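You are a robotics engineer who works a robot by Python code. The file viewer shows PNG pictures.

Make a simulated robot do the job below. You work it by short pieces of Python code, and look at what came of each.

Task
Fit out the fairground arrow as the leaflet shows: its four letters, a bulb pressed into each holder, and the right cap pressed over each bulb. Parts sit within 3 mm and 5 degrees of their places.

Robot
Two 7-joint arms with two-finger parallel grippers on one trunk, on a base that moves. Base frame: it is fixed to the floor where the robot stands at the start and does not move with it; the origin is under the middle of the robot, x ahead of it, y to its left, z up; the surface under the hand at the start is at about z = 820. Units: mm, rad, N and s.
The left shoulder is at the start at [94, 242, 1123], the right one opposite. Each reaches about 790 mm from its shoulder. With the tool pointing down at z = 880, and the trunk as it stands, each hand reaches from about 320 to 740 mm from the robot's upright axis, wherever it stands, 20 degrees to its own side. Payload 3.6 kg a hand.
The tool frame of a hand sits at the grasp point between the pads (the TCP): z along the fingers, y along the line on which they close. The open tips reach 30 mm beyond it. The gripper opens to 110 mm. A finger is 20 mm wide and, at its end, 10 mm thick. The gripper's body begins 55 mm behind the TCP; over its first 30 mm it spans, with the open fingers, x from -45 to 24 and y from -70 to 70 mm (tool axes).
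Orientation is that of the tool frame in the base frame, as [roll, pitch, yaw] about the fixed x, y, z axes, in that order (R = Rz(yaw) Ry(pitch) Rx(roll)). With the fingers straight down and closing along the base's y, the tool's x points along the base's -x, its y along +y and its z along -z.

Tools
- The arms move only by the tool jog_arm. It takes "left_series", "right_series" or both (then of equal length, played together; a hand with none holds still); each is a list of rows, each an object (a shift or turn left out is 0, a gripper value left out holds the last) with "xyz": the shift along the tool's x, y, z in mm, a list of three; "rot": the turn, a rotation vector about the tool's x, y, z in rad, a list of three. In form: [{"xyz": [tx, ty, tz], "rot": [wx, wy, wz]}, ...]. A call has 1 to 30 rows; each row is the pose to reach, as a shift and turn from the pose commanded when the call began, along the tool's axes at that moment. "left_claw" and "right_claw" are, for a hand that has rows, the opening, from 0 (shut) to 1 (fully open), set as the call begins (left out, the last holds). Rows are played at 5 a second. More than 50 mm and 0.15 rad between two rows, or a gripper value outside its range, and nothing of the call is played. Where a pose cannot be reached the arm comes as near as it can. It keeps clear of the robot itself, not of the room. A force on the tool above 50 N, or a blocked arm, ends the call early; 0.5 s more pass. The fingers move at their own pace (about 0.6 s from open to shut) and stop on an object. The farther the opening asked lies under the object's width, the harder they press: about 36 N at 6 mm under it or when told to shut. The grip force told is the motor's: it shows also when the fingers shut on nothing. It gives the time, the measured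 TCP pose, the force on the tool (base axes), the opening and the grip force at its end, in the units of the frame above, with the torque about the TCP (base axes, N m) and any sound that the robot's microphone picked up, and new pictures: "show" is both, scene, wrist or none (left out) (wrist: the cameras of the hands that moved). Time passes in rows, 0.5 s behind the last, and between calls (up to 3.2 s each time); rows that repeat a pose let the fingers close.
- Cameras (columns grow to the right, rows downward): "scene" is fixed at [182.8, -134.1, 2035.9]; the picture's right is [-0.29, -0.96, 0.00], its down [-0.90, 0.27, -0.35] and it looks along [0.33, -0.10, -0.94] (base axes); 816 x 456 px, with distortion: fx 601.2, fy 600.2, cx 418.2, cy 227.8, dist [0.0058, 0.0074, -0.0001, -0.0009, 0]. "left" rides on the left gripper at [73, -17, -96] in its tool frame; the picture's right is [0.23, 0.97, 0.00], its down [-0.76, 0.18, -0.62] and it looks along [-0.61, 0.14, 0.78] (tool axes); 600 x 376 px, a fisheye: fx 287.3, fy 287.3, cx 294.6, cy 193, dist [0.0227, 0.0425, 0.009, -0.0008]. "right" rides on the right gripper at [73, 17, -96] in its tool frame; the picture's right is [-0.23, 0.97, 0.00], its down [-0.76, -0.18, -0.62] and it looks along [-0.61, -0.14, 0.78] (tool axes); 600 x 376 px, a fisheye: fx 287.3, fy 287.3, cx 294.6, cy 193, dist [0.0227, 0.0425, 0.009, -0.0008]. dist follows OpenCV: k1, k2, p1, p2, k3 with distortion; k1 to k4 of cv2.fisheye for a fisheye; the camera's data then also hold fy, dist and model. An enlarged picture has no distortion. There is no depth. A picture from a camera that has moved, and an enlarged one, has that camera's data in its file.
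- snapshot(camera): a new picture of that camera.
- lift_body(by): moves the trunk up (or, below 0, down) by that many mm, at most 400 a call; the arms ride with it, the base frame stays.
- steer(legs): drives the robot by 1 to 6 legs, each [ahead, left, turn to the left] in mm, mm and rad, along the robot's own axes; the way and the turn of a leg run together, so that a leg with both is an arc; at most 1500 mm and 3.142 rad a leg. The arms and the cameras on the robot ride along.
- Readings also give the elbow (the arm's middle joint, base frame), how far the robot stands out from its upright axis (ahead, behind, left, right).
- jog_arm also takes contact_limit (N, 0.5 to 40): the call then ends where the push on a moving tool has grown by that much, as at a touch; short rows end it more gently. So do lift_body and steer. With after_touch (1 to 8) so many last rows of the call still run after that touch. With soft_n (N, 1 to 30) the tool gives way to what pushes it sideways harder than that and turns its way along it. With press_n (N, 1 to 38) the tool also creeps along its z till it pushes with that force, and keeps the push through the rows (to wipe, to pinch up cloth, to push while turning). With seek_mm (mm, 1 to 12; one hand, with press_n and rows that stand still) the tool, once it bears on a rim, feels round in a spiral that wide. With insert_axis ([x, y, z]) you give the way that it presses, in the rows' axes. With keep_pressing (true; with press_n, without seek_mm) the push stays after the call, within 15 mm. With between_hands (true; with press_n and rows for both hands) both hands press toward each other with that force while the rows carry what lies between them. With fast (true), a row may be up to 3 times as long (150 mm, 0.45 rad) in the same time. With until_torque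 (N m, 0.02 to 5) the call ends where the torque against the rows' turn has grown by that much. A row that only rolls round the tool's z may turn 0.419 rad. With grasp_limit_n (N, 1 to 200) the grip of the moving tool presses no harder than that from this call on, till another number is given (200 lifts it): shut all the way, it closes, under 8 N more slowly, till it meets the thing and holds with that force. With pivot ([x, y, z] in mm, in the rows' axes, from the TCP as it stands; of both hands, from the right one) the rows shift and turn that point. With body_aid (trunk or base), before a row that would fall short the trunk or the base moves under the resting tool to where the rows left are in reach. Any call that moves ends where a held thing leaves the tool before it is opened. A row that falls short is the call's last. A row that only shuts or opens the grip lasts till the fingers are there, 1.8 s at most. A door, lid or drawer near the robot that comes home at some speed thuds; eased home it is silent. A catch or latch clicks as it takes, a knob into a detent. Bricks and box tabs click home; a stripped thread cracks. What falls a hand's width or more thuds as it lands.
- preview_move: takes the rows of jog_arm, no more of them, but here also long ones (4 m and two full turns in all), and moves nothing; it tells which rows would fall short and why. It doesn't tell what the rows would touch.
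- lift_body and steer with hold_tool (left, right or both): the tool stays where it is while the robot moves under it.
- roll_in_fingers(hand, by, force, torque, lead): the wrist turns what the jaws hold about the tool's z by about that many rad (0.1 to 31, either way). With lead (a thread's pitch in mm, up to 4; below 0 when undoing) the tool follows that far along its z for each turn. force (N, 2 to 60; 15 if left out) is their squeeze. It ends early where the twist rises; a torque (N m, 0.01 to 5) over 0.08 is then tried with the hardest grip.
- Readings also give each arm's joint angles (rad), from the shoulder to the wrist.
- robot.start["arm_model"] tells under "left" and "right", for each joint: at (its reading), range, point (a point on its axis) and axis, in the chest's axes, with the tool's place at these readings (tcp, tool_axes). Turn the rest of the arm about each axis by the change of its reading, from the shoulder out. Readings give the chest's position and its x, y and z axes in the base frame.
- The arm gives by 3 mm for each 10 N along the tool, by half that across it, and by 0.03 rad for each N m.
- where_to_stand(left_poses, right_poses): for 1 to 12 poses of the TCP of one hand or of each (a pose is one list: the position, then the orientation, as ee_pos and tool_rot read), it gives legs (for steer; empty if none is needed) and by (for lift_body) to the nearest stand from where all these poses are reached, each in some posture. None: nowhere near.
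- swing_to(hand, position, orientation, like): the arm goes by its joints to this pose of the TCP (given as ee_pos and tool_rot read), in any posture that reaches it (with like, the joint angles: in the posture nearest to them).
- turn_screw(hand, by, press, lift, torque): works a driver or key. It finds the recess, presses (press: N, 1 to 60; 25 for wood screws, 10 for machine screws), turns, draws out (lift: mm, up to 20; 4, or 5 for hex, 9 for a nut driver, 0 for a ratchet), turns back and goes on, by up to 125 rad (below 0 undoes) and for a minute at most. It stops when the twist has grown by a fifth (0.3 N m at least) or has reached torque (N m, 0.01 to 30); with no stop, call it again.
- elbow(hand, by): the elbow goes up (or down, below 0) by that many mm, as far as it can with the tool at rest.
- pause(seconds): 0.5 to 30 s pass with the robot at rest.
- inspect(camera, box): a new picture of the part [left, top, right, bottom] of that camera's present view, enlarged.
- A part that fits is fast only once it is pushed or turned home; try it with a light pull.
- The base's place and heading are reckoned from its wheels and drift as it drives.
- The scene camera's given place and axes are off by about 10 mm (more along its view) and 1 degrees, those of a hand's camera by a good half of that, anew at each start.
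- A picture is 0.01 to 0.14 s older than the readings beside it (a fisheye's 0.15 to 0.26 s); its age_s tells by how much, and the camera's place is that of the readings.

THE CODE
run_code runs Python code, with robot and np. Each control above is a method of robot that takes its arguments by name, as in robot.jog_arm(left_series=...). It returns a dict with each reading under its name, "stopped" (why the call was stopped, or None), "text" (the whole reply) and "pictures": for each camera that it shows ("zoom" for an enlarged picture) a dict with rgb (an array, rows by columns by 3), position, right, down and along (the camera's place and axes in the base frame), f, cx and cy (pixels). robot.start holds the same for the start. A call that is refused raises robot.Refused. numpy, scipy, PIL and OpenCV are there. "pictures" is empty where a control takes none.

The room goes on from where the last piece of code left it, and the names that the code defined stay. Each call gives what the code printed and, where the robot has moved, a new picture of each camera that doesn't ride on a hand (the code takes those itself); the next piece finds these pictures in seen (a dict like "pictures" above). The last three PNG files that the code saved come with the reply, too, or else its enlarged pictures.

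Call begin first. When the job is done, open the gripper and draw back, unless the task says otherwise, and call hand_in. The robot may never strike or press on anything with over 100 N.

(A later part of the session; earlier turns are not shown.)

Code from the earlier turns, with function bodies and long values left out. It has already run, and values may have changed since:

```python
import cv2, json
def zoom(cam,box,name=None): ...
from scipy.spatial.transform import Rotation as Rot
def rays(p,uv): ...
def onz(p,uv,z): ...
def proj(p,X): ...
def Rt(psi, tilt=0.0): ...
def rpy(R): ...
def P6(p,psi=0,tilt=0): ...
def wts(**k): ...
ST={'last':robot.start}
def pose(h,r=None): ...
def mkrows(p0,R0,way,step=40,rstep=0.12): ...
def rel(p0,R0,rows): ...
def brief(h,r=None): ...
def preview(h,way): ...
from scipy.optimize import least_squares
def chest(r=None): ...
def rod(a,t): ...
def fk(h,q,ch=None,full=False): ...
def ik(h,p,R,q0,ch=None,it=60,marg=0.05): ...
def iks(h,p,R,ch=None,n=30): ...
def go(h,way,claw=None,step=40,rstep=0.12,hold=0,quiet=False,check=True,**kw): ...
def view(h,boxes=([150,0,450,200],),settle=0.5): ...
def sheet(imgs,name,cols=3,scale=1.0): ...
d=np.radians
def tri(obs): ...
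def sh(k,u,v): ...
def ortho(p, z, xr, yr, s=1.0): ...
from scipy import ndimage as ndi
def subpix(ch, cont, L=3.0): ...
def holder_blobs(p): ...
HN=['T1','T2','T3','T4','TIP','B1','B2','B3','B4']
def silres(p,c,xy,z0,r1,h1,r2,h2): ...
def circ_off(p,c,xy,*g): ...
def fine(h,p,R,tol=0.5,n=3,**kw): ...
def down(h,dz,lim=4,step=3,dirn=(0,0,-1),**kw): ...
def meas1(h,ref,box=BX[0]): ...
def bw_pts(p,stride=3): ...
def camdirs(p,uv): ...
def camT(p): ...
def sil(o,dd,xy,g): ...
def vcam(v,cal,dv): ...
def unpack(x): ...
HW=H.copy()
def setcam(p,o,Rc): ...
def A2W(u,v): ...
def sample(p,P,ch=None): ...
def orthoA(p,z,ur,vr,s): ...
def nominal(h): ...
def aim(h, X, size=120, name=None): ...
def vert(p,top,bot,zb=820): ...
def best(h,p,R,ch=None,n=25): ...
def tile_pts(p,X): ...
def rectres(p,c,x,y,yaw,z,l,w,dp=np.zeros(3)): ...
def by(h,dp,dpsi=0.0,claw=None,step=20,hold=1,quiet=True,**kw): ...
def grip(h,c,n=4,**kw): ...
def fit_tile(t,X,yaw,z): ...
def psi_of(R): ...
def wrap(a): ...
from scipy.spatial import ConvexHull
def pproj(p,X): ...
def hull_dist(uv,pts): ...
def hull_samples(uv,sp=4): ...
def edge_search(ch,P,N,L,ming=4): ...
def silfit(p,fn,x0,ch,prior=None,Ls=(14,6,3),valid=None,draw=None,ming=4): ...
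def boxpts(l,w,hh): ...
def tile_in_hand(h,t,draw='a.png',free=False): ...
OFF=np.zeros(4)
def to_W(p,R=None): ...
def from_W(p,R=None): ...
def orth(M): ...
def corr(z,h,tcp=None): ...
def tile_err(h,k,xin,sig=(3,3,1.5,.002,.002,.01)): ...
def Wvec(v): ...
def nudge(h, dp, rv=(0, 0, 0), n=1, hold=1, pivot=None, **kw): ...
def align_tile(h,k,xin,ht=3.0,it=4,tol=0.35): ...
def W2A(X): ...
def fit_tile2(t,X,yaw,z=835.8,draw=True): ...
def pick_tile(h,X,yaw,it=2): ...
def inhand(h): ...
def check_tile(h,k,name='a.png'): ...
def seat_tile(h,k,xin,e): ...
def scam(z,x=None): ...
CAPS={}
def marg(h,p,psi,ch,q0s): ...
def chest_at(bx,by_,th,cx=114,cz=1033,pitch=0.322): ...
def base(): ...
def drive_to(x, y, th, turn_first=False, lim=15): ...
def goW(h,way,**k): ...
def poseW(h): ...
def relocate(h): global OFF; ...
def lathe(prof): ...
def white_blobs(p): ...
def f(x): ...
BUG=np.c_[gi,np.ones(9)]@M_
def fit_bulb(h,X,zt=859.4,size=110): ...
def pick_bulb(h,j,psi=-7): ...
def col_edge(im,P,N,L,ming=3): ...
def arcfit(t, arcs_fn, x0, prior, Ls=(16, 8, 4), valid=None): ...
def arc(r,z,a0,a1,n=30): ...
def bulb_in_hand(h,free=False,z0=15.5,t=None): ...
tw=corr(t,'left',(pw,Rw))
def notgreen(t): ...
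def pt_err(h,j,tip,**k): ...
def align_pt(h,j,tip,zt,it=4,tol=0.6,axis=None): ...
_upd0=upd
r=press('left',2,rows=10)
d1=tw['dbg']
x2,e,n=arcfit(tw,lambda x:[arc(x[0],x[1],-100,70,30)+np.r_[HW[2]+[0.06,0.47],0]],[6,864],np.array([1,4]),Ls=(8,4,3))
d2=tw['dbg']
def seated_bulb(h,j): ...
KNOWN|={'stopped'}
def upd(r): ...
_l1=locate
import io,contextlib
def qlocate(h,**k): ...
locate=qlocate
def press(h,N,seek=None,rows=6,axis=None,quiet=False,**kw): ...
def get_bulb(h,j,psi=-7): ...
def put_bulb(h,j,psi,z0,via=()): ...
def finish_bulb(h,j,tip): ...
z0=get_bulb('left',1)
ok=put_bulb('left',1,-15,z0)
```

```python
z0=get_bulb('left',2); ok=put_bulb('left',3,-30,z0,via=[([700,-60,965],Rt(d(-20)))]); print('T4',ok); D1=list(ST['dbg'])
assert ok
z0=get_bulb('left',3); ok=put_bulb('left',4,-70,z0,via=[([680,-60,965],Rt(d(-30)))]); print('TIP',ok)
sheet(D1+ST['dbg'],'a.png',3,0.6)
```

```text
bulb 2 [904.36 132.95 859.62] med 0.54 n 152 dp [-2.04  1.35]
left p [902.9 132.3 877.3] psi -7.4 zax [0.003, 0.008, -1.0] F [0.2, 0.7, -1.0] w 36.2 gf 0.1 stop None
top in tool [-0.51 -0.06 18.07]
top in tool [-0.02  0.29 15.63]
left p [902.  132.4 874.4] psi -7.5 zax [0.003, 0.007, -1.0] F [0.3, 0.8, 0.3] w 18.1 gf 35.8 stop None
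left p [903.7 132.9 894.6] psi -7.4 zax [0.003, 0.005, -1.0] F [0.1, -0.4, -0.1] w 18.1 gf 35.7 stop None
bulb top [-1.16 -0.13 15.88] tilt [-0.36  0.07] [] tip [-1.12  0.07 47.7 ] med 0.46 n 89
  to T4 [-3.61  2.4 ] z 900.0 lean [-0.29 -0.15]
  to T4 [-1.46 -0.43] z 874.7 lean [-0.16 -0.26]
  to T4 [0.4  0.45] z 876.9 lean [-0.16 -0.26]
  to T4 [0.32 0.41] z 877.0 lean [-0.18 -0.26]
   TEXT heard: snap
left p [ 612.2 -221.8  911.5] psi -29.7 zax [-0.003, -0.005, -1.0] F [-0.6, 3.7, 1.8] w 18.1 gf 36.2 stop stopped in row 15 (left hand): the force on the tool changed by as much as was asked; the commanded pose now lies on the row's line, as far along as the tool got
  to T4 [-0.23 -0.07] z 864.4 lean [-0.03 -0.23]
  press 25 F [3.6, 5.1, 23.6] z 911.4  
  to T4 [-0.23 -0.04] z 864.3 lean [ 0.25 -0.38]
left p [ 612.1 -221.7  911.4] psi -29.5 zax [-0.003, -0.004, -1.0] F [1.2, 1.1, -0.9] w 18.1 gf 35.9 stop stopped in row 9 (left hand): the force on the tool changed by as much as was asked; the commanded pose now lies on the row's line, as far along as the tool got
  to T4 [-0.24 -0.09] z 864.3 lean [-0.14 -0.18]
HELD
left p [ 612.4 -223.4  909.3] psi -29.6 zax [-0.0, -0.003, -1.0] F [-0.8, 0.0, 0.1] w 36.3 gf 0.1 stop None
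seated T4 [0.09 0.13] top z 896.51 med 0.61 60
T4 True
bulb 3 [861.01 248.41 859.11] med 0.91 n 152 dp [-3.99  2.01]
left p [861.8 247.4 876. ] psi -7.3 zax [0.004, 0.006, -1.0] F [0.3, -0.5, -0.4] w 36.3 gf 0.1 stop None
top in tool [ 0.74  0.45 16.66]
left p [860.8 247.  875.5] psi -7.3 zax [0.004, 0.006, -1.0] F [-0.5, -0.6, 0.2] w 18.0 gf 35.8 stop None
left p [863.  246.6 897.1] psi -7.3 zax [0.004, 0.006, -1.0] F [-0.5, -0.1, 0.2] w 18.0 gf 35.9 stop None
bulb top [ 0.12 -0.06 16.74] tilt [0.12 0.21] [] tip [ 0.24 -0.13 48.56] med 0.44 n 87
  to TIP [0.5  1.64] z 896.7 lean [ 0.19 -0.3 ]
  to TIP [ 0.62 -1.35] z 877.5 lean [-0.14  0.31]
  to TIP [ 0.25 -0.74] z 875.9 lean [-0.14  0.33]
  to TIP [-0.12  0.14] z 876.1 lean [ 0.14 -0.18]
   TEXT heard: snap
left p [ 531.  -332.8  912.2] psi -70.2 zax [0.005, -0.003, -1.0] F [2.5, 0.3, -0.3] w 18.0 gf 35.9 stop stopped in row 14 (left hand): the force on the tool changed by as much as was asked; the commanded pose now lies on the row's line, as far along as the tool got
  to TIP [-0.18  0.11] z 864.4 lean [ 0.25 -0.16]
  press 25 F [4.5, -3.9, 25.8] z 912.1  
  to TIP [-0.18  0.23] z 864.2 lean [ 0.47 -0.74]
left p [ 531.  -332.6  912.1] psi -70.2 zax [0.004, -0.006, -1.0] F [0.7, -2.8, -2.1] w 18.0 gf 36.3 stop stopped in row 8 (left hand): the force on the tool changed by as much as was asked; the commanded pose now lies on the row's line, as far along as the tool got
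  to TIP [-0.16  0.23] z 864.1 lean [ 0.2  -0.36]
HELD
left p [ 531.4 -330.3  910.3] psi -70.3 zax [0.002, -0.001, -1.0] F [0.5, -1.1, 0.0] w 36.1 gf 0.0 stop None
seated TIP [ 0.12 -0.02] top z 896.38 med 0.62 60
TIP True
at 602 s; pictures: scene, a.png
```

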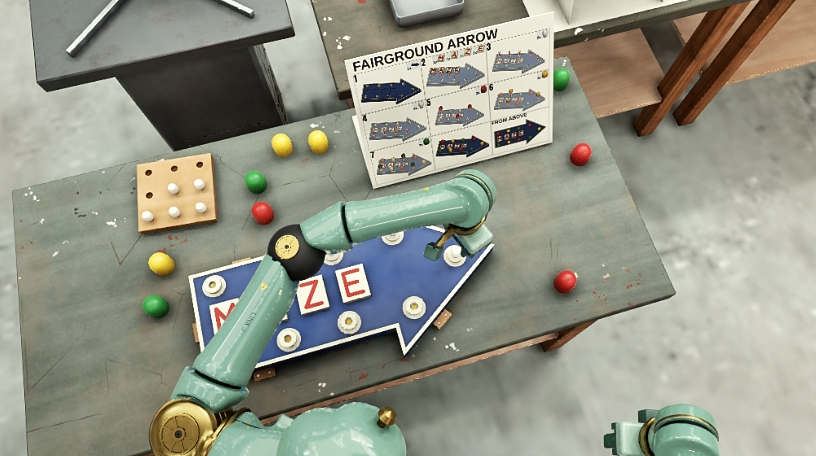

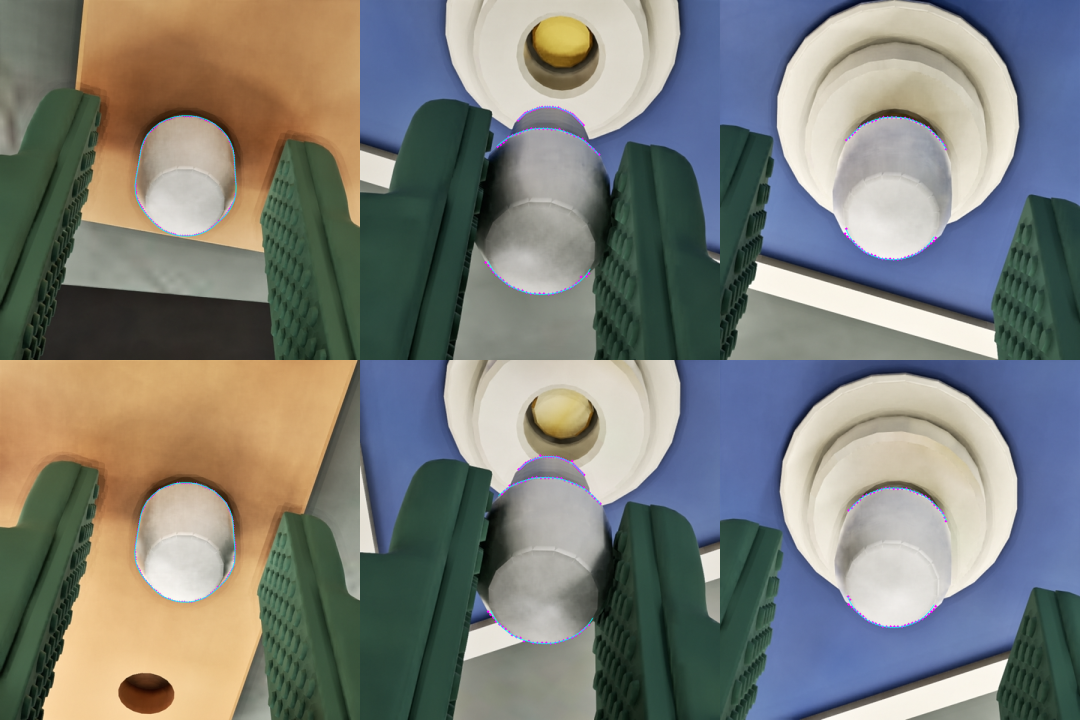

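```python
goW('left',[([620,-60,968],Rt(d(-30)))],step=30)
drive_to(35,80,d(-42)); relocate('left')
z0=get_bulb('left',4); ok=put_bulb('left',0,15,z0); print('T1',ok)
sheet(ST['dbg'],'a.png',3,0.6)
```

```text
left p [621.1 -58.3 964.9] psi -29.9 zax [-0.003, -0.001, -1.0] F [0.0, -0.6, 0.9] w 36.1 gf 0.0 stop None
base [35.3 79.1] -42.226989501141674 stop None chest [116.3, 8.1, 1052.4]
  OFF [ 0.23 -1.38] 0.057089980210113404
bulb 4 [855.01 192.77 859.19] med 0.71 n 150 dp [0.51 1.37]
left p [855.5 193.  876.5] psi -7.2 zax [0.005, 0.004, -1.0] F [-1.1, -0.4, 0.0] w 36.1 gf 0.0 stop None
top in tool [ 0.29  1.01 16.71]
left p [855.8 193.3 876.5] psi -7.1 zax [0.004, 0.006, -1.0] F [-0.3, 0.9, 0.8] w 18.1 gf 35.6 stop None
left p [856.1 192.7 896.4] psi -7.0 zax [0.004, 0.001, -1.0] F [-0.2, 0.0, -0.1] w 18.1 gf 35.8 stop None
bulb top [ 0.29  0.05 16.86] tilt [0.58 0.39] [] tip [ 0.51 -0.27 48.68] med 0.39 n 88
  to T1 [-1.49  2.07] z 894.5 lean [ 0.07 -0.17]
  to T1 [0.27 0.57] z 876.8 lean [ 0.05 -0.18]
  to T1 [-0.2  -0.52] z 877.7 lean [ 0.04 -0.16]
   TEXT heard: snap
left p [612.  147.6 913.5] psi 14.9 zax [-0.0, 0.001, -1.0] F [0.1, 0.6, 2.9] w 18.1 gf 36.0 stop stopped in row 15 (left hand): the force on the tool changed by as much as was asked; the commanded pose now lies on the row's line, as far along as the tool got
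  to T1 [-0.19 -0.22] z 863.9 lean [0.06 0.  ]
  press 25 F [-1.4, 0.7, 23.8] z 913.4  
  to T1 [-0.28  0.09] z 863.7 lean [ 0.36 -0.33]
left p [612.  147.5 913.4] psi 14.9 zax [0.003, -0.003, -1.0] F [-0.5, 1.6, 0.8] w 18.1 gf 36.4 stop stopped in row 5 (left hand): the force on the tool changed by as much as was asked; the commanded pose now lies on the row's line, as far along as the tool got
  to T1 [-0.23  0.07] z 863.8 lean [ 0.18 -0.23]
HELD
left p [614.2 147.4 911.1] psi 14.9 zax [0.001, -0.003, -1.0] F [0.5, -0.1, -0.1] w 36.0 gf 0.0 stop None
seated T1 [-0.    0.15] top z 896.26 med 0.59 60
T1 True
at 645 s; pictures: scene, a.png
```

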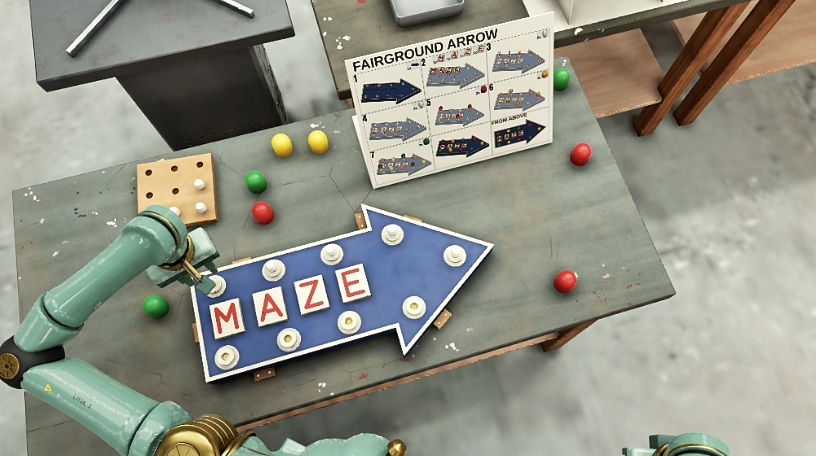

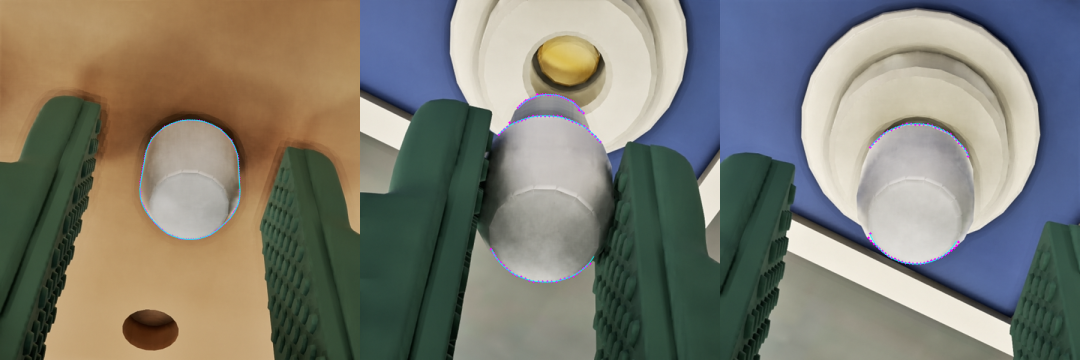

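```python
z0=get_bulb('left',5); ok=put_bulb('left',8,-80,z0,via=[([620,-60,965],Rt(d(-40)))]); print('B4',ok); D1=list(ST['dbg'])
assert ok
goW('left',[([620,-40,968],Rt(d(-40)))],step=30,quiet=True)
z0=get_bulb('left',8); ok=put_bulb('left',7,-80,z0,via=[([620,-20,965],Rt(d(-40)))]); print('B3',ok)
sheet(D1+ST['dbg'],'a.png',3,0.6)
```

```text
bulb 5 [848.14 138.42 859.11] med 0.72 n 151 dp [ 2.14 -1.58]
left p [849.3 138.3 875.8] psi -6.7 zax [-0.002, 0.002, -1.0] F [0.2, 0.0, -0.9] w 36.0 gf 0.2 stop None
top in tool [-0.29  0.62 16.89]
left p [849.  138.1 876.5] psi -6.7 zax [-0.002, 0.002, -1.0] F [-0.4, 0.2, -0.1] w 18.3 gf 36.2 stop None
left p [849.6 137.3 897.1] psi -6.7 zax [-0.002, 0.002, -1.0] F [-0.8, -0.1, 1.2] w 18.3 gf 35.7 stop None
bulb top [-0.49 -0.06 17.81] tilt [ 0.07 -0.16] [] tip [-0.58 -0.11 49.63] med 0.45 n 88
  to B4 [ 1.53 -4.47] z 894.9 lean [ 0.14 -0.1 ]
  to B4 [-0.39  2.16] z 878.5 lean [ 0.13 -0.2 ]
  to B4 [-0.41  0.4 ] z 876.8 lean [ 0.12 -0.18]
   TEXT heard: snap
left p [ 453.6 -220.4  913.8] psi -80.2 zax [0.002, 0.0, -1.0] F [-0.3, 1.9, 2.3] w 18.3 gf 36.1 stop stopped in row 14 (left hand): the force on the tool changed by as much as was asked; the commanded pose now lies on the row's line, as far along as the tool got
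  to B4 [-0.13  0.11] z 864.4 lean [0.11 0.03]
  press 25 F [0.5, 2.6, 25.1] z 913.7  
  to B4 [-0.23  0.38] z 864.4 lean [ 0.34 -0.4 ]
left p [ 453.6 -220.5  913.7] psi -80.3 zax [0.005, -0.002, -1.0] F [1.6, 2.0, -1.3] w 18.3 gf 36.6 stop stopped in row 7 (left hand): the force on the tool changed by as much as was asked; the commanded pose now lies on the row's line, as far along as the tool got
  to B4 [-0.23  0.38] z 864.3 lean [ 0.18 -0.18]
HELD
left p [ 453.8 -220.4  913.7] psi -80.2 zax [0.003, -0.003, -1.0] F [0.3, -0.1, 0.1] w 36.1 gf 0.0 stop None
seated B4 [0.14 0.  ] top z 896.36 med 0.63 60
B4 True
bulb 8 [794.09 145.03 859.4 ] med 0.53 n 148 dp [0.79 4.43]
left p [794.2 145.1 875.9] psi -7.0 zax [0.003, 0.0, -1.0] F [0.5, -0.8, 0.6] w 36.1 gf 0.0 stop None
top in tool [-0.23 -0.97 16.58]
left p [793.9 144.7 876.2] psi -7.0 zax [0.003, 0.0, -1.0] F [-0.2, 0.7, 0.7] w 18.1 gf 36.4 stop None
left p [793.2 144.6 896.1] psi -6.9 zax [0.003, 0.0, -1.0] F [0.6, -0.8, -0.3] w 18.1 gf 35.6 stop None
bulb top [-0.83 -0.06 17.15] tilt [-0.04  0.34] [] tip [-0.64 -0.04 48.97] med 0.44 n 89
  to B3 [-1.98  1.82] z 894.7 lean [-0.46  0.03]
  to B3 [-0.99  0.88] z 876.7 lean [ 0.02 -0.  ]
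  to B3 [-0.03  0.24] z 876.7 lean [-0.   -0.07]
left p [462.2 -89.9 919.6] psi -79.7 zax [0.0, 0.001, -1.0] F [-1.4, 1.9, -1.6] w 18.1 gf 35.6 stop stopped in row 9 (left hand): the force on the tool changed by as much as was asked; the commanded pose now lies on the row's line, as far along as the tool got
  to B3 [-0.39  0.8 ] z 871.4 lean [0.05 0.08]
   TEXT heard: snap
  press 10 F [-0.7, 1.8, 0.9] z 914.5 stopped in row 6 (left hand): it sank and bears again, or is held from two sides; the commanded pose is now the measured one [0.2, 0.7, 0.2]
  to B3 [-0.19  0.15] z 864.1 lean [-0.1   0.07]
  press 25 F [0.8, 4.4, 25.6] z 914.5  
  to B3 [-0.18  0.18] z 864.1 lean [ 0.11 -0.14]
left p [462.1 -88.3 914.5] psi -79.8 zax [-0.002, 0.001, -1.0] F [-1.5, 2.3, 0.2] w 18.1 gf 35.9 stop stopped in row 7 (left hand): the force on the tool changed by as much as was asked; the commanded pose now lies on the row's line, as far along as the tool got
  to B3 [-0.18  0.15] z 864.1 lean [-0.04  0.13]
HELD
left p [462.4 -88.1 914.7] psi -79.8 zax [-0.001, -0.0, -1.0] F [-0.1, 0.6, -0.4] w 36.1 gf 0.0 stop None
seated B3 [ 0.12 -0.01] top z 896.35 med 0.57 59
B3 True
at 728 s; pictures: scene, a.png
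```

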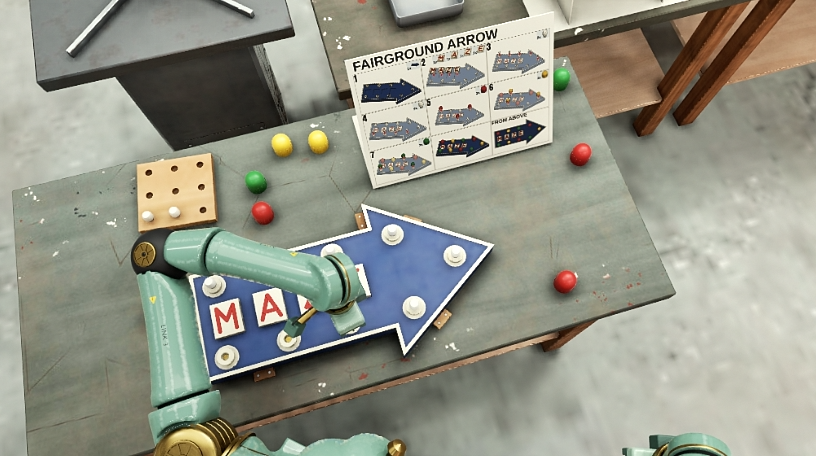

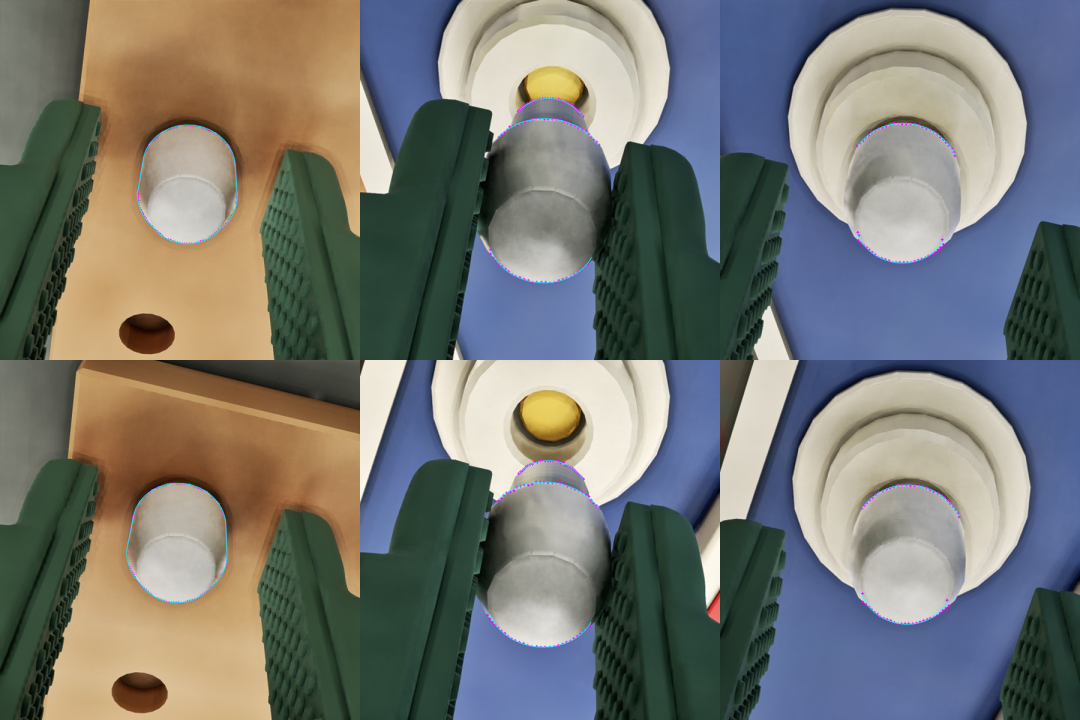

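```python
goW('left',[([580,-60,968],Rt(d(-50)))],step=30,quiet=True)
drive_to(42,160,d(-20)); print(poseW('left')[0])
goW('left',[([600,90,968],Rt(d(-30)))],step=30,quiet=True); relocate('left')
z0=get_bulb('left',7); ok=put_bulb('left',6,-60,z0); print('B2',ok); D1=list(ST['dbg'])
assert ok
z0=get_bulb('left',6); ok=put_bulb('left',5,-30,z0); print('B1',ok)
sheet(D1+ST['dbg'],'a.png',3,0.6)
```

```text
base [ 43.  166.2] -19.136790357369495 stop None chest [144.5, 129.4, 1051.2]
[600.29 246.22 969.3 ]
  OFF [-0.59 -0.91] -0.2015459766456688
bulb 7 [800.95 203.36 859.18] med 0.66 n 149 dp [ 1.65 -0.44]
left p [801.5 203.2 873.4] psi -6.5 zax [0.0, 0.002, -1.0] F [0.1, -0.6, 0.1] w 36.1 gf 0.0 stop None
top in tool [ 0.64 -0.34 14.71]
left p [801.1 202.7 873.3] psi -6.5 zax [0.0, 0.002, -1.0] F [-0.5, 0.7, 1.6] w 17.9 gf 36.1 stop None
left p [802.  204.7 895. ] psi -6.5 zax [0.0, 0.002, -1.0] F [-0.1, 0.4, -0.1] w 17.9 gf 35.6 stop None
bulb top [-0.48 -0.07 16.16] tilt [-0.05  0.11] [] tip [-0.42 -0.04 47.98] med 0.56 n 87
  to B2 [-0.62 -0.1 ] z 898.6 lean [-0.11  0.01]
  to B2 [0.18 0.36] z 876.2 lean [-0.11  0.  ]
   TEXT heard: snap
left p [465.6  32.2 913. ] psi -60.1 zax [0.002, -0.001, -1.0] F [2.2, 0.1, -1.4] w 17.9 gf 35.8 stop stopped in row 14 (left hand): the force on the tool changed by as much as was asked; the commanded pose now lies on the row's line, as far along as the tool got
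  to B2 [-0.28  0.07] z 864.2 lean [ 0.13 -0.02]
  press 25 F [4.8, 1.9, 25.9] z 913.0  
  to B2 [-0.31  0.12] z 864.2 lean [ 0.4  -0.25]
left p [465.4  32.2 913. ] psi -60.1 zax [0.004, -0.004, -1.0] F [3.7, -0.3, -2.6] w 17.9 gf 35.6 stop stopped in row 6 (left hand): the force on the tool changed by as much as was asked; the commanded pose now lies on the row's line, as far along as the tool got
  to B2 [-0.31  0.12] z 864.2 lean [ 0.18 -0.11]
HELD
left p [463.   32.4 911.3] psi -60.0 zax [-0.007, -0.001, -1.0] F [0.4, -0.2, -1.8] w 36.2 gf 0.1 stop None
seated B2 [0.14 0.03] top z 896.32 med 0.62 60
B2 True
bulb 6 [807.06 257.83 859.27] med 0.57 n 151 dp [ 2.06 -1.27]
left p [807.2 257.5 873.7] psi -6.5 zax [-0.002, -0.0, -1.0] F [-1.2, -0.3, 0.5] w 36.2 gf 0.0 stop None
top in tool [ 0.82 -0.83 14.54]
left p [807.7 257.2 874. ] psi -6.6 zax [-0.002, -0.0, -1.0] F [-0.2, 0.3, -0.5] w 18.2 gf 36.4 stop None
left p [807.2 255.6 896.3] psi -6.6 zax [-0.002, -0.0, -1.0] F [0.4, 0.1, 0.2] w 18.2 gf 36.0 stop None
bulb top [ 0.72 -0.09 15.28] tilt [-0.15 -0.  ] [] tip [ 0.72 -0.01 47.09] med 0.49 n 88
  to B1 [ 1.33 -1.54] z 898.6 lean [-0.17 -0.08]
  to B1 [0.55 0.25] z 877.2 lean [-0.19 -0.05]
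   TEXT heard: snap
left p [468.3 152.3 911.1] psi -29.8 zax [-0.003, 0.0, -1.0] F [-1.8, 0.9, 2.5] w 18.2 gf 36.0 stop stopped in row 15 (left hand): the force on the tool changed by as much as was asked; the commanded pose now lies on the row's line, as far along as the tool got
  to B1 [-0.31 -0.07] z 864.0 lean [-0.12  0.04]
  press 25 F [3.4, 6.0, 25.3] z 911.1  
  to B1 [-0.32 -0.01] z 863.9 lean [0.19 0.02]
left p [468.2 152.3 911.1] psi -29.9 zax [-0.002, 0.0, -1.0] F [0.7, 0.0, -2.3] w 18.2 gf 36.1 stop stopped in row 8 (left hand): the force on the tool changed by as much as was asked; the commanded pose now lies on the row's line, as far along as the tool got
  to B1 [-0.3  -0.07] z 864.0 lean [-0.11 -0.05]
HELD
left p [467.5 151.4 909. ] psi -29.8 zax [-0.001, -0.001, -1.0] F [0.2, 0.6, 0.3] w 36.2 gf 0.0 stop None
seated B1 [0.1 0.1] top z 896.16 med 0.60 60
B1 True
at 813 s; pictures: scene, a.png
```

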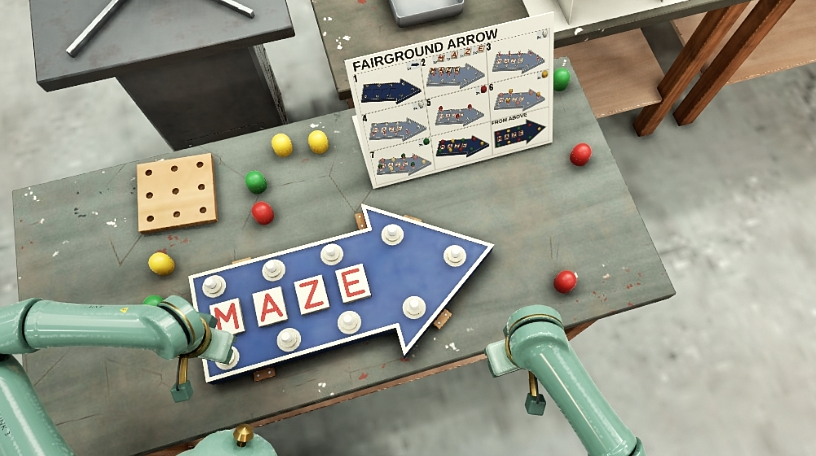

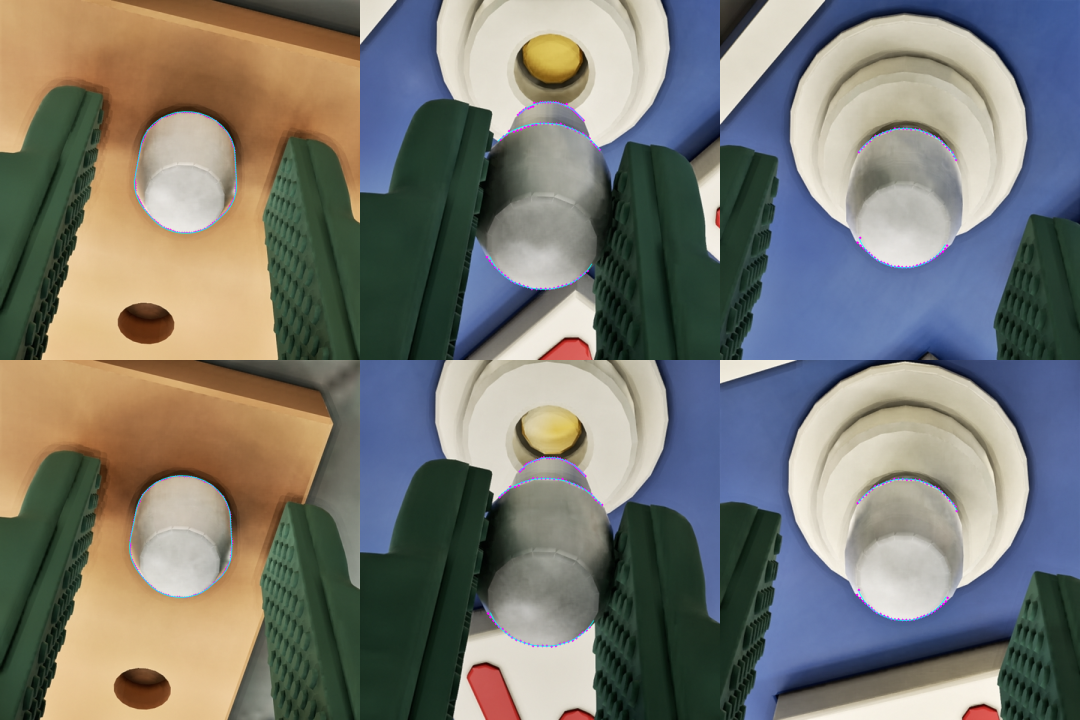

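```python
VC=[]
for p,psi,tl in [([560,270,965],-7,0),([530,275,930],-7,28),([650,300,945],-90,10),([670,240,945],-170,0),([640,250,930],-40,0)]:
    try: goW('left',[(np.r_[p[:2],965],Rt(d(psi),d(tl))),(p,Rt(d(psi),d(tl)))],quiet=True,step=25,claw=1)
    except RuntimeError as e: print(psi,str(e)[:150]); continue
    upd(robot.pause(seconds=.5)); z=aim('left',from_W(np.r_[(CAPS['g1']+CAPS['y1'])/2,842]),220); VC.append(corr(z,'left',poseW('left')))
sheet([z['rgb'] for z in VC],'a.png',3,0.8); print(ST['last']['left_joint angles'])
```

```text
-7 PREVIEW: left hand would fall short: row 5, 6, 7 (row 5: joint 4 at its end (1 is at the shoulder); short by 5.0 mm and 0.052 rad; the last pose is in
[2.213, 0.958, -1.778, 1.829, 2.41, -1.941, 1.126]
at 828 s; pictures: scene, a.png
```

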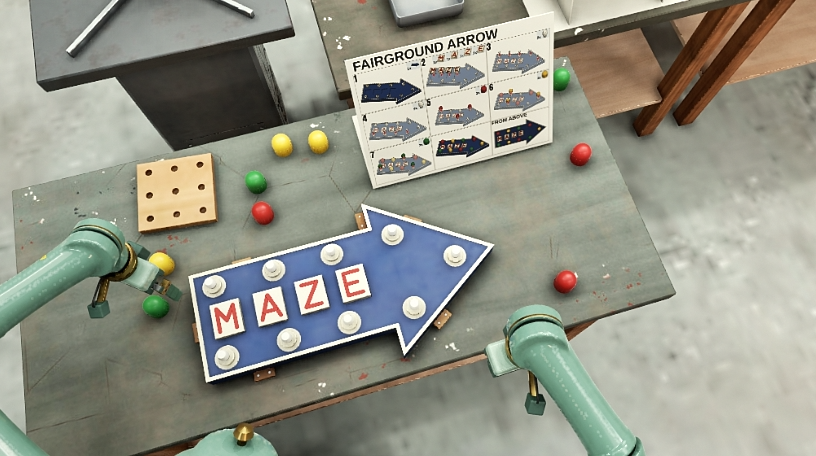

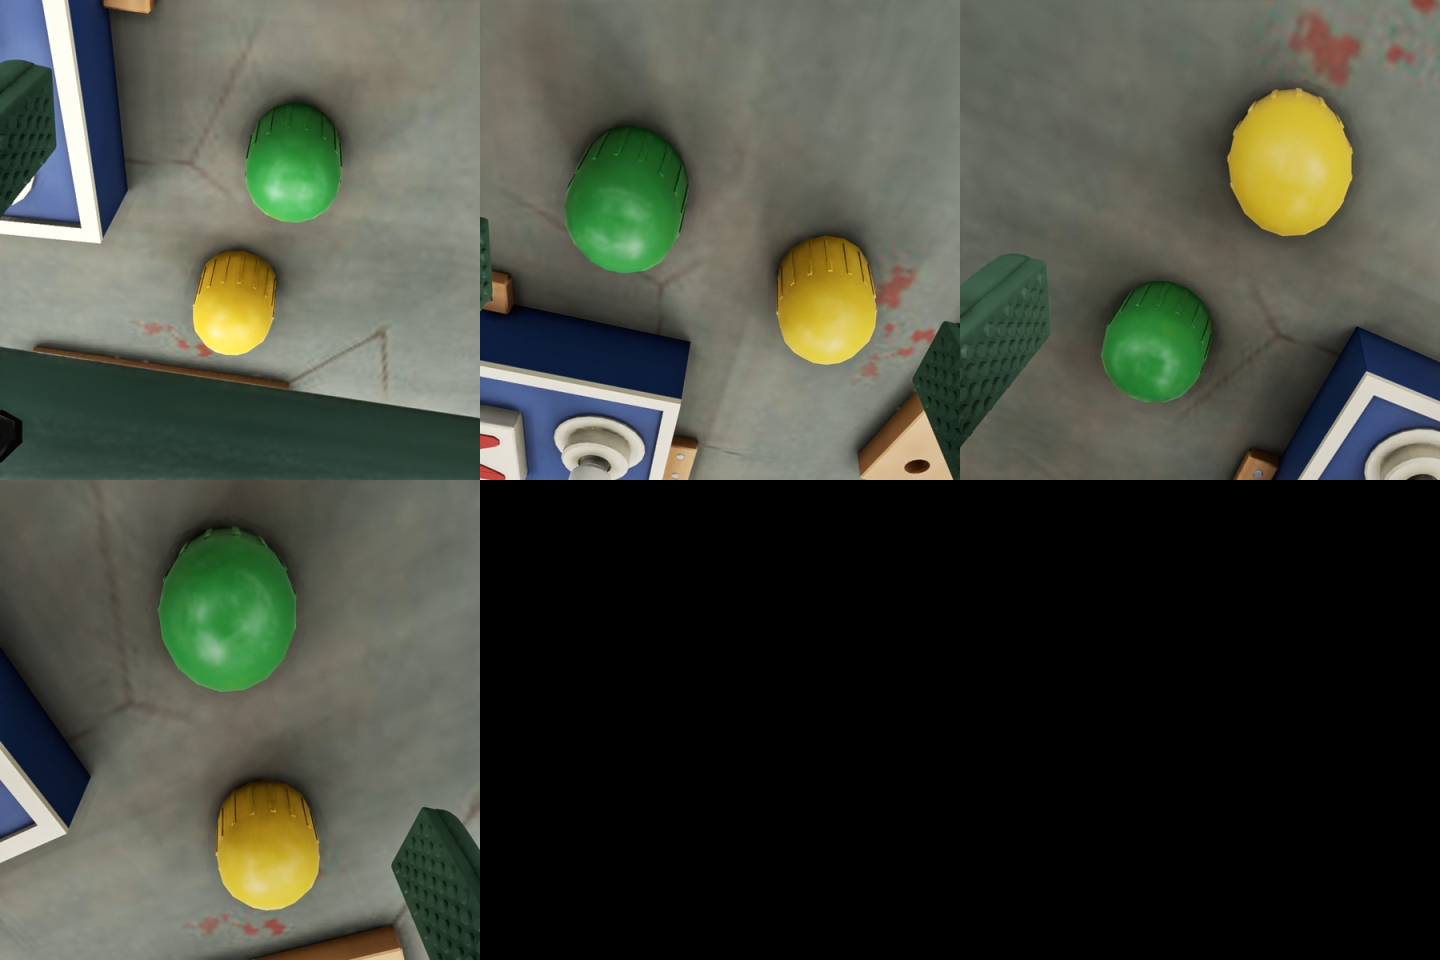

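```python
for p,psi,tl in [([680,380,915],-100,32),([740,330,925],-140,30)]:
    try: goW('left',[(np.r_[p[:2],960],Rt(d(psi),d(tl))),(p,Rt(d(psi),d(tl)))],quiet=True,step=25,claw=1)
    except RuntimeError as e: print(psi,str(e)[:150]); continue
    upd(robot.pause(seconds=.5)); z=aim('left',from_W(np.r_[(CAPS['g1']+CAPS['y1'])/2,842]),200); VC.append(corr(z,'left',poseW('left')))
def satch(t,col):
    im=t['rgb'].astype(np.float32)+8; r,g,b=im[...,0],im[...,1],im[...,2]; s=r+g+b
    return 300*{'g':(g-np.maximum(r,b))/s*1.3,'y':(np.minimum(r,g)-b)/s,'r':(r-np.maximum(g,b))/s}[col]
def cap_prof(R,hc,hd): return [(R,0)]+[(R*np.cos(a),hc+hd*np.sin(a)) for a in np.linspace(0,np.pi/2*0.97,9)]
def cap_blob(t,col,X):
    ch=satch(t,col); uv=pproj(t,np.array([X],float))[0]; m=ndi.binary_fill_holes(ndi.binary_opening(ch>{'g':50,'y':38,'r':45}[col],iterations=3)); lab,n=ndi.label(m)
    best=None
    for i in range(1,n+1):
        mm=lab==i
        if mm.sum()<2500: continue
        c=np.array(ndi.center_of_mass(mm))[::-1]; dd=np.linalg.norm(c-uv)
        if best is None or dd<best[0]: best=(dd,mm)
    if best is None: return None
    cs=max(cv2.findContours(best[1].astype(np.uint8),cv2.RETR_EXTERNAL,cv2.CHAIN_APPROX_NONE)[0],key=len)[:,0,:]
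    return subpix(ch,cs)[::5]
ob=[]
for k,p in enumerate(VC):
    for j,n in enumerate(['g1','y1']):
        c=cap_blob(p,n[0],np.r_[CAPS[n],842])
        if c is not None and c.min()>4 and c.max()<595: ob.append((k,j,c))
def f(x):
    L=lathe(cap_prof(*x[:3])); C=x[4:8].reshape(2,2); dp=x[8:].reshape(-1,3)
    return np.concatenate([hull_dist(pproj(VC[k],L+np.r_[C[j],x[3]]-dp[k]),c)/1.5 for k,j,c in ob]+[dp.ravel()/0.8,[(x[3]-820.3)/0.5]])
s=least_squares(f,np.r_[21,28,18,820.3,CAPS['g1'],CAPS['y1'],np.zeros(3*len(VC))],loss='soft_l1',x_scale='jac'); x=s.x; print(x[:8],np.std(s.fun),x[8:])
CAPD=x[:3].copy(); ims=[]
for k in range(len(VC)-3,len(VC)):
    im=VC[k]['rgb'].copy()
    for j in range(2):
        uv=pproj(VC[k],lathe(cap_prof(*x[:3]))+np.r_[x[4+2*j:6+2*j],x[3]]-x[8:].reshape(-1,3)[k]); cv2.polylines(im,[np.round(uv[ConvexHull(uv).vertices]*16).astype(np.int32)],True,(255,0,255),1,cv2.LINE_AA,4)
    ims.append(im)
sheet(ims,'a.png',3,0.9)
```

```text
-140 PREVIEW: left hand would fall short: row 5, 6, 7, 8 (row 5: joint 5 at its end (1 is at the shoulder); short by 16.0 mm and 0.122 rad; another posture
[ 20.34  26.15  20.88 819.97 614.51 271.3  699.68 247.26] 1.3522342987117164 [ 1.27  0.88 -0.37 -0.06 -0.74 -0.49 -0.9  -0.28  0.57 -1.11  0.11  1.81  1.01  0.11  0.28]
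at 831 s; pictures: scene, a.png
```

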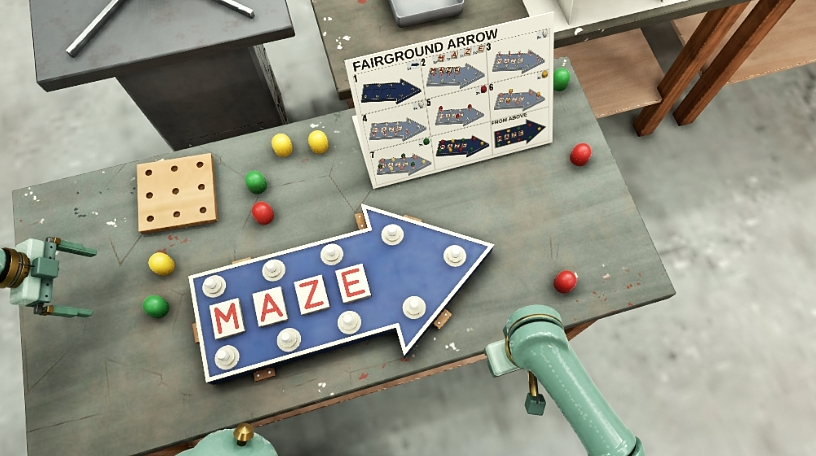

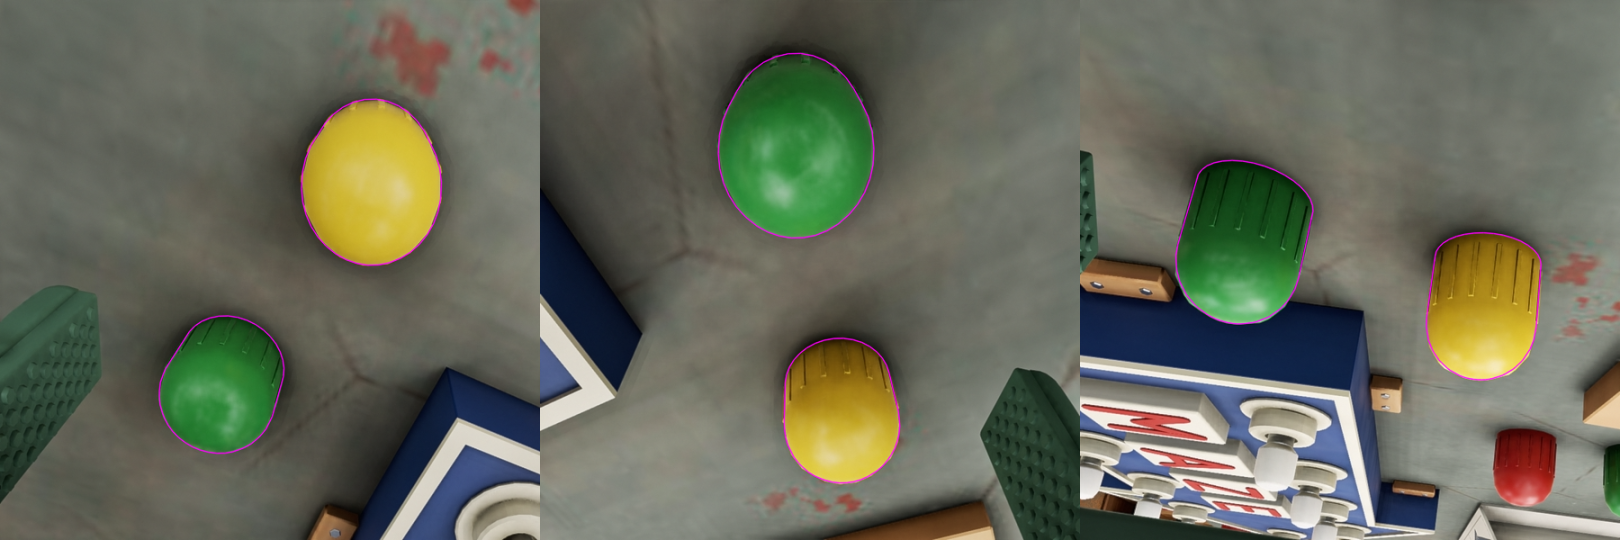

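```python
CAPL=lathe(cap_prof(20.35,28.0,18.5))
def fit_cap(h,X,col,size=170,z=820.2):
    t=aim(h,np.r_[X[:2],z+24],size); c=cap_blob(t,col,np.r_[X[:2],z+24]); X0=np.array(X[:2],float)
    if c is not None:
        s=least_squares(lambda x:hull_dist(pproj(t,CAPL+np.r_[x,z]),c),X0,loss='soft_l1')
        if np.linalg.norm(s.x-X0)<25: X0=s.x
    x,e,n=silfit(t,lambda x:CAPL+x,np.r_[X0,z],satch(t,col),prior=np.array([5,5,.1]),Ls=(14,8,5),draw=True,ming=2)
    return x,e,n,t
def get_cap(h,name,psi,approach=True):
    col=name[0]; XW=CAPS[name]
    if approach:
        pw,Rw=poseW(h)
        goW(h,[(np.r_[pw[:2],max(pw[2],965)],Rw),(np.r_[XW,965],Rt(d(psi))),(np.r_[XW,920],Rt(d(psi)))],claw=0.6,step=30,quiet=True)
    X=from_W(np.r_[XW,0])
    upd(robot.pause(seconds=.5)); x,e,n,t=fit_cap(h,X,col); p,R=pose(h)
    print('cap',name,x,'med %.2f n %d'%(e,n),'dp',x[:2]-p[:2]); ST['dbg']=[t['dbg']]; assert e<3 and np.linalg.norm(x[:2]-X[:2])<15
    go(h,(np.r_[x[:2],885],Rt(psi_of(R))),step=10,hold=1,quiet=True)
    r=upd(robot.pause(seconds=.5)); x,e,n,t=fit_cap(h,x,col,200); p,R=pose(h); assert e<3.5 and np.linalg.norm(x[:2]-p[:2])<7
    if np.linalg.norm(x[:2]-p[:2])>1.2: nudge(h,np.r_[x[:2]-p[:2],0])
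    r=down(h,p[2]-861,lim=4,step=4); assert not r['stopped']
    upd(robot.pause(seconds=.5)); x,e,n,t2=fit_cap(h,x,col,200); p,R=pose(h); it=R.T@(x-p); print('base in tool',it,'%.2f'%e)
    if abs(it[1])>1.5 or abs(it[0])>1.5 or abs(it[2]-41)>2.5:
        assert np.linalg.norm(it-[0,0,41])<7
        nudge(h,0.8*Rot.from_euler('z',OFF[3]).as_matrix()@R@(it-[0,0,41]))
        upd(robot.pause(seconds=.5)); x,e,n,t2=fit_cap(h,x,col,200); p,R=pose(h); it=R.T@(x-p); print('base in tool',it)
    ST['dbg']=[t2['dbg']]
    return it[2]
def lift_cap(h,dz=100):
    r=grip(h,0.0,5); assert 36<r[h+'_grip_width']<43
    r=down(h,15,lim=8,step=3,dirn=(0,0,1)); assert not r['stopped']
    nudge(h,[0,0,dz],n=3)
goW('left',[([660,360,975],Rt(d(-80))),([600,250,975],Rt(d(-30)))],quiet=True)
drive_to(70,60,d(-20))
goW('left',[([600,80,975],Rt(d(-30)))],quiet=True); relocate('left')
z0=get_cap('left','r1',-10)
sheet(ST['dbg'],'a.png',3)
```

```text
base [71.2 58.9] -19.938931270552647 stop None chest [172.3, 23.8, 1050.1]
  OFF [-1.01 -0.81] -0.25284205288673484
cap r1 [751.31  27.65 819.98] med 0.97 n 189 dp [4.51 0.85]
left p [749.8  26.8 861.1] psi -9.7 zax [-0.002, 0.002, -1.0] F [-0.9, 0.3, -0.3] w 65.9 gf 0.1 stop None
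base in tool [-0.26  0.3  40.97] 1.23
at 846 s; pictures: scene, a.png
```

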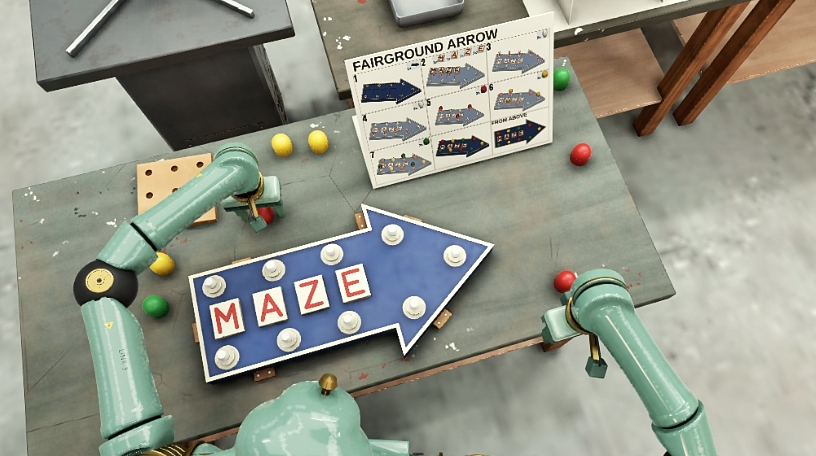

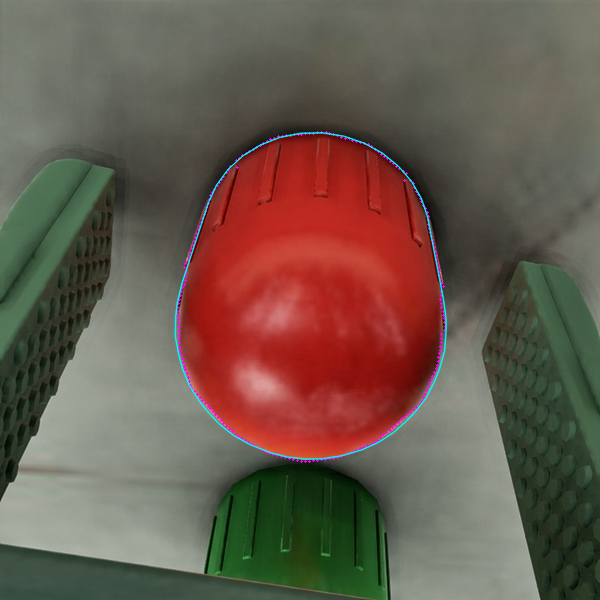

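```python
def cap_in_hand(h,col,z0):
    upd(robot.pause(seconds=.5)); p,R=pose(h); t=aim(h,p+R@[0,0,22],190); Lt=CAPL*[1,1,-1]
    fn=lambda x: p+(x[:3]+Lt@Rot.from_rotvec([x[3],x[4],0]).as_matrix().T)@R.T
    x,e,n=silfit(t,fn,[0,0,z0,0,0],satch(t,col),prior=np.array([2,.5,.3,.005,.01]),Ls=(16,8,5),draw=True,ming=2); ST['t']=t
    print('cap base in hand',x[:3],'tilt',np.degrees(x[3:]),'med %.2f n %d'%(e,n)); return x
lift_cap('left')
goW('left',[(np.r_[HW[0],975],Rt(d(10)))],step=30,quiet=True)
xc=cap_in_hand('left','r',z0); t1=ST['t']
e=align_pt('left',0,xc[:3],902,it=3)
p,R=pose('left'); t2=aim('left',p+R@[0,0,45],200)
sheet([t1['dbg'],t2['rgb']],'a.png',2)
```

```text
left p [750.2  26.6 861.3] psi -9.6 zax [-0.003, 0.003, -1.0] F [-0.1, -0.9, -0.5] w 39.6 gf 35.9 stop None
left p [750.7  28.7 874.9] psi -9.6 zax [-0.003, 0.003, -1.0] F [0.1, -0.7, -0.5] w 39.6 gf 36.3 stop None
cap base in hand [-0.21 -0.11 41.6 ] tilt [-0.19 -0.62] med 1.07 n 249
  to T1 [-2.68 -0.15] z 930.5 lean [ 0.09 -0.03]
  to T1 [2.38 0.52] z 904.1 lean [0.08 0.06]
  to T1 [ 0.17 -0.22] z 902.4 lean [0.09 0.07]
at 856 s; pictures: scene, a.png
```

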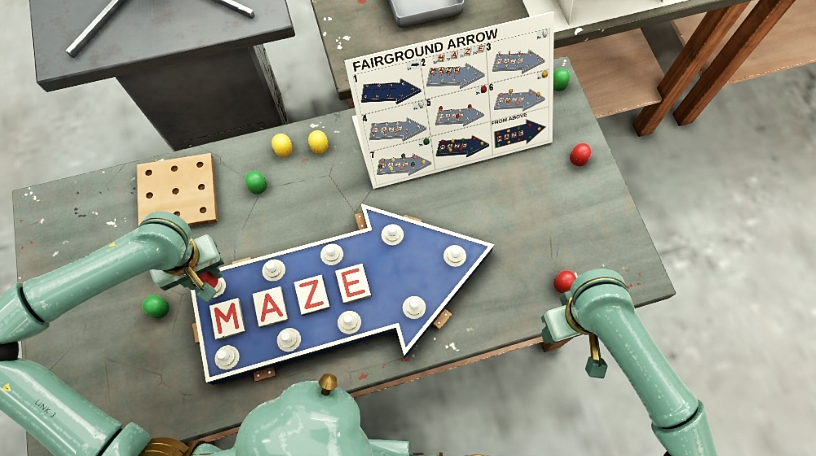

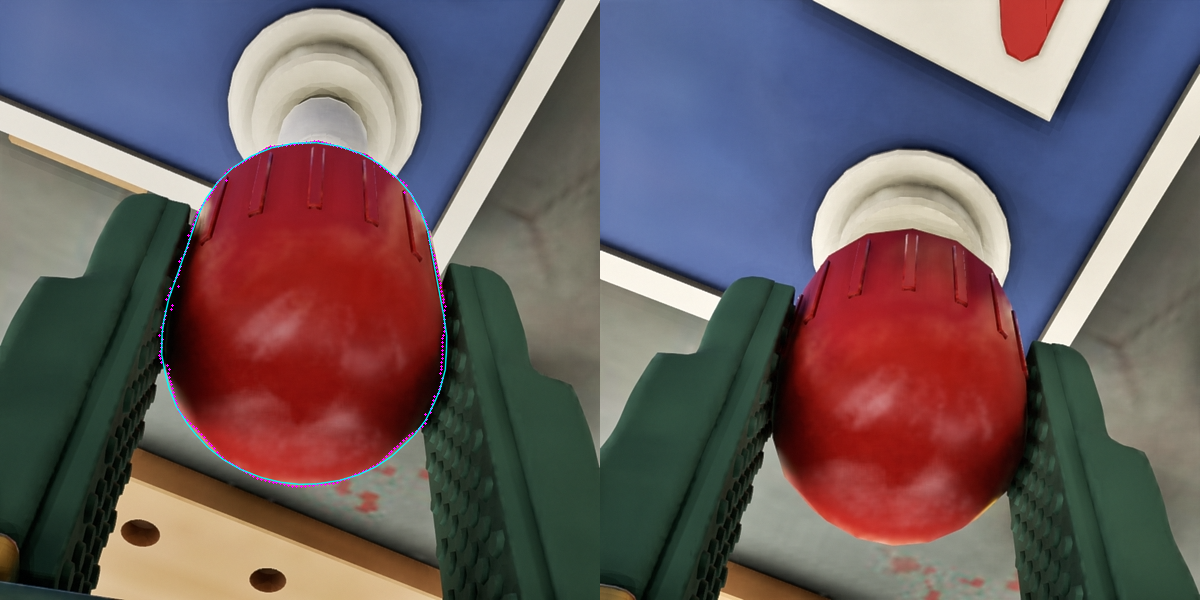

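```python
r=down('left',e[2]-877.5,lim=5,step=2.5)
if not r['stopped']:
    e=align_pt('left',0,xc[:3],877,it=3)
    p,R=pose('left'); t1=aim('left',p+R@[0,0,40],200)
    r=down('left',e[2]-858,lim=6,step=1.2)
e,_=pt_err('left',0,xc[:3])
p,R=pose('left'); t2=aim('left',p+R@[0,0,40],200)
sheet([t1['rgb'],t2['rgb']],'a.png',2)
```

```text
left p [612.8 149.  918.6] psi 9.9 zax [0.001, 0.003, -1.0] F [0.2, -0.2, -0.7] w 39.6 gf 36.1 stop None
  to T1 [-0.73 -0.47] z 877.4 lean [0.09 0.07]
  to T1 [-0.03  0.39] z 877.8 lean [0.11 0.03]
   TEXT heard: snap
left p [612.2 149.2 904. ] psi 9.9 zax [0.001, 0.003, -1.0] F [1.7, 0.2, -1.5] w 39.6 gf 36.0 stop stopped in row 17 (left hand): the force on the tool changed by as much as was asked; the commanded pose now lies on the row's line, as far along as the tool got
  to T1 [ 0.1  -0.19] z 862.6 lean [0.11 0.08]
at 864 s; pictures: scene, a.png
```

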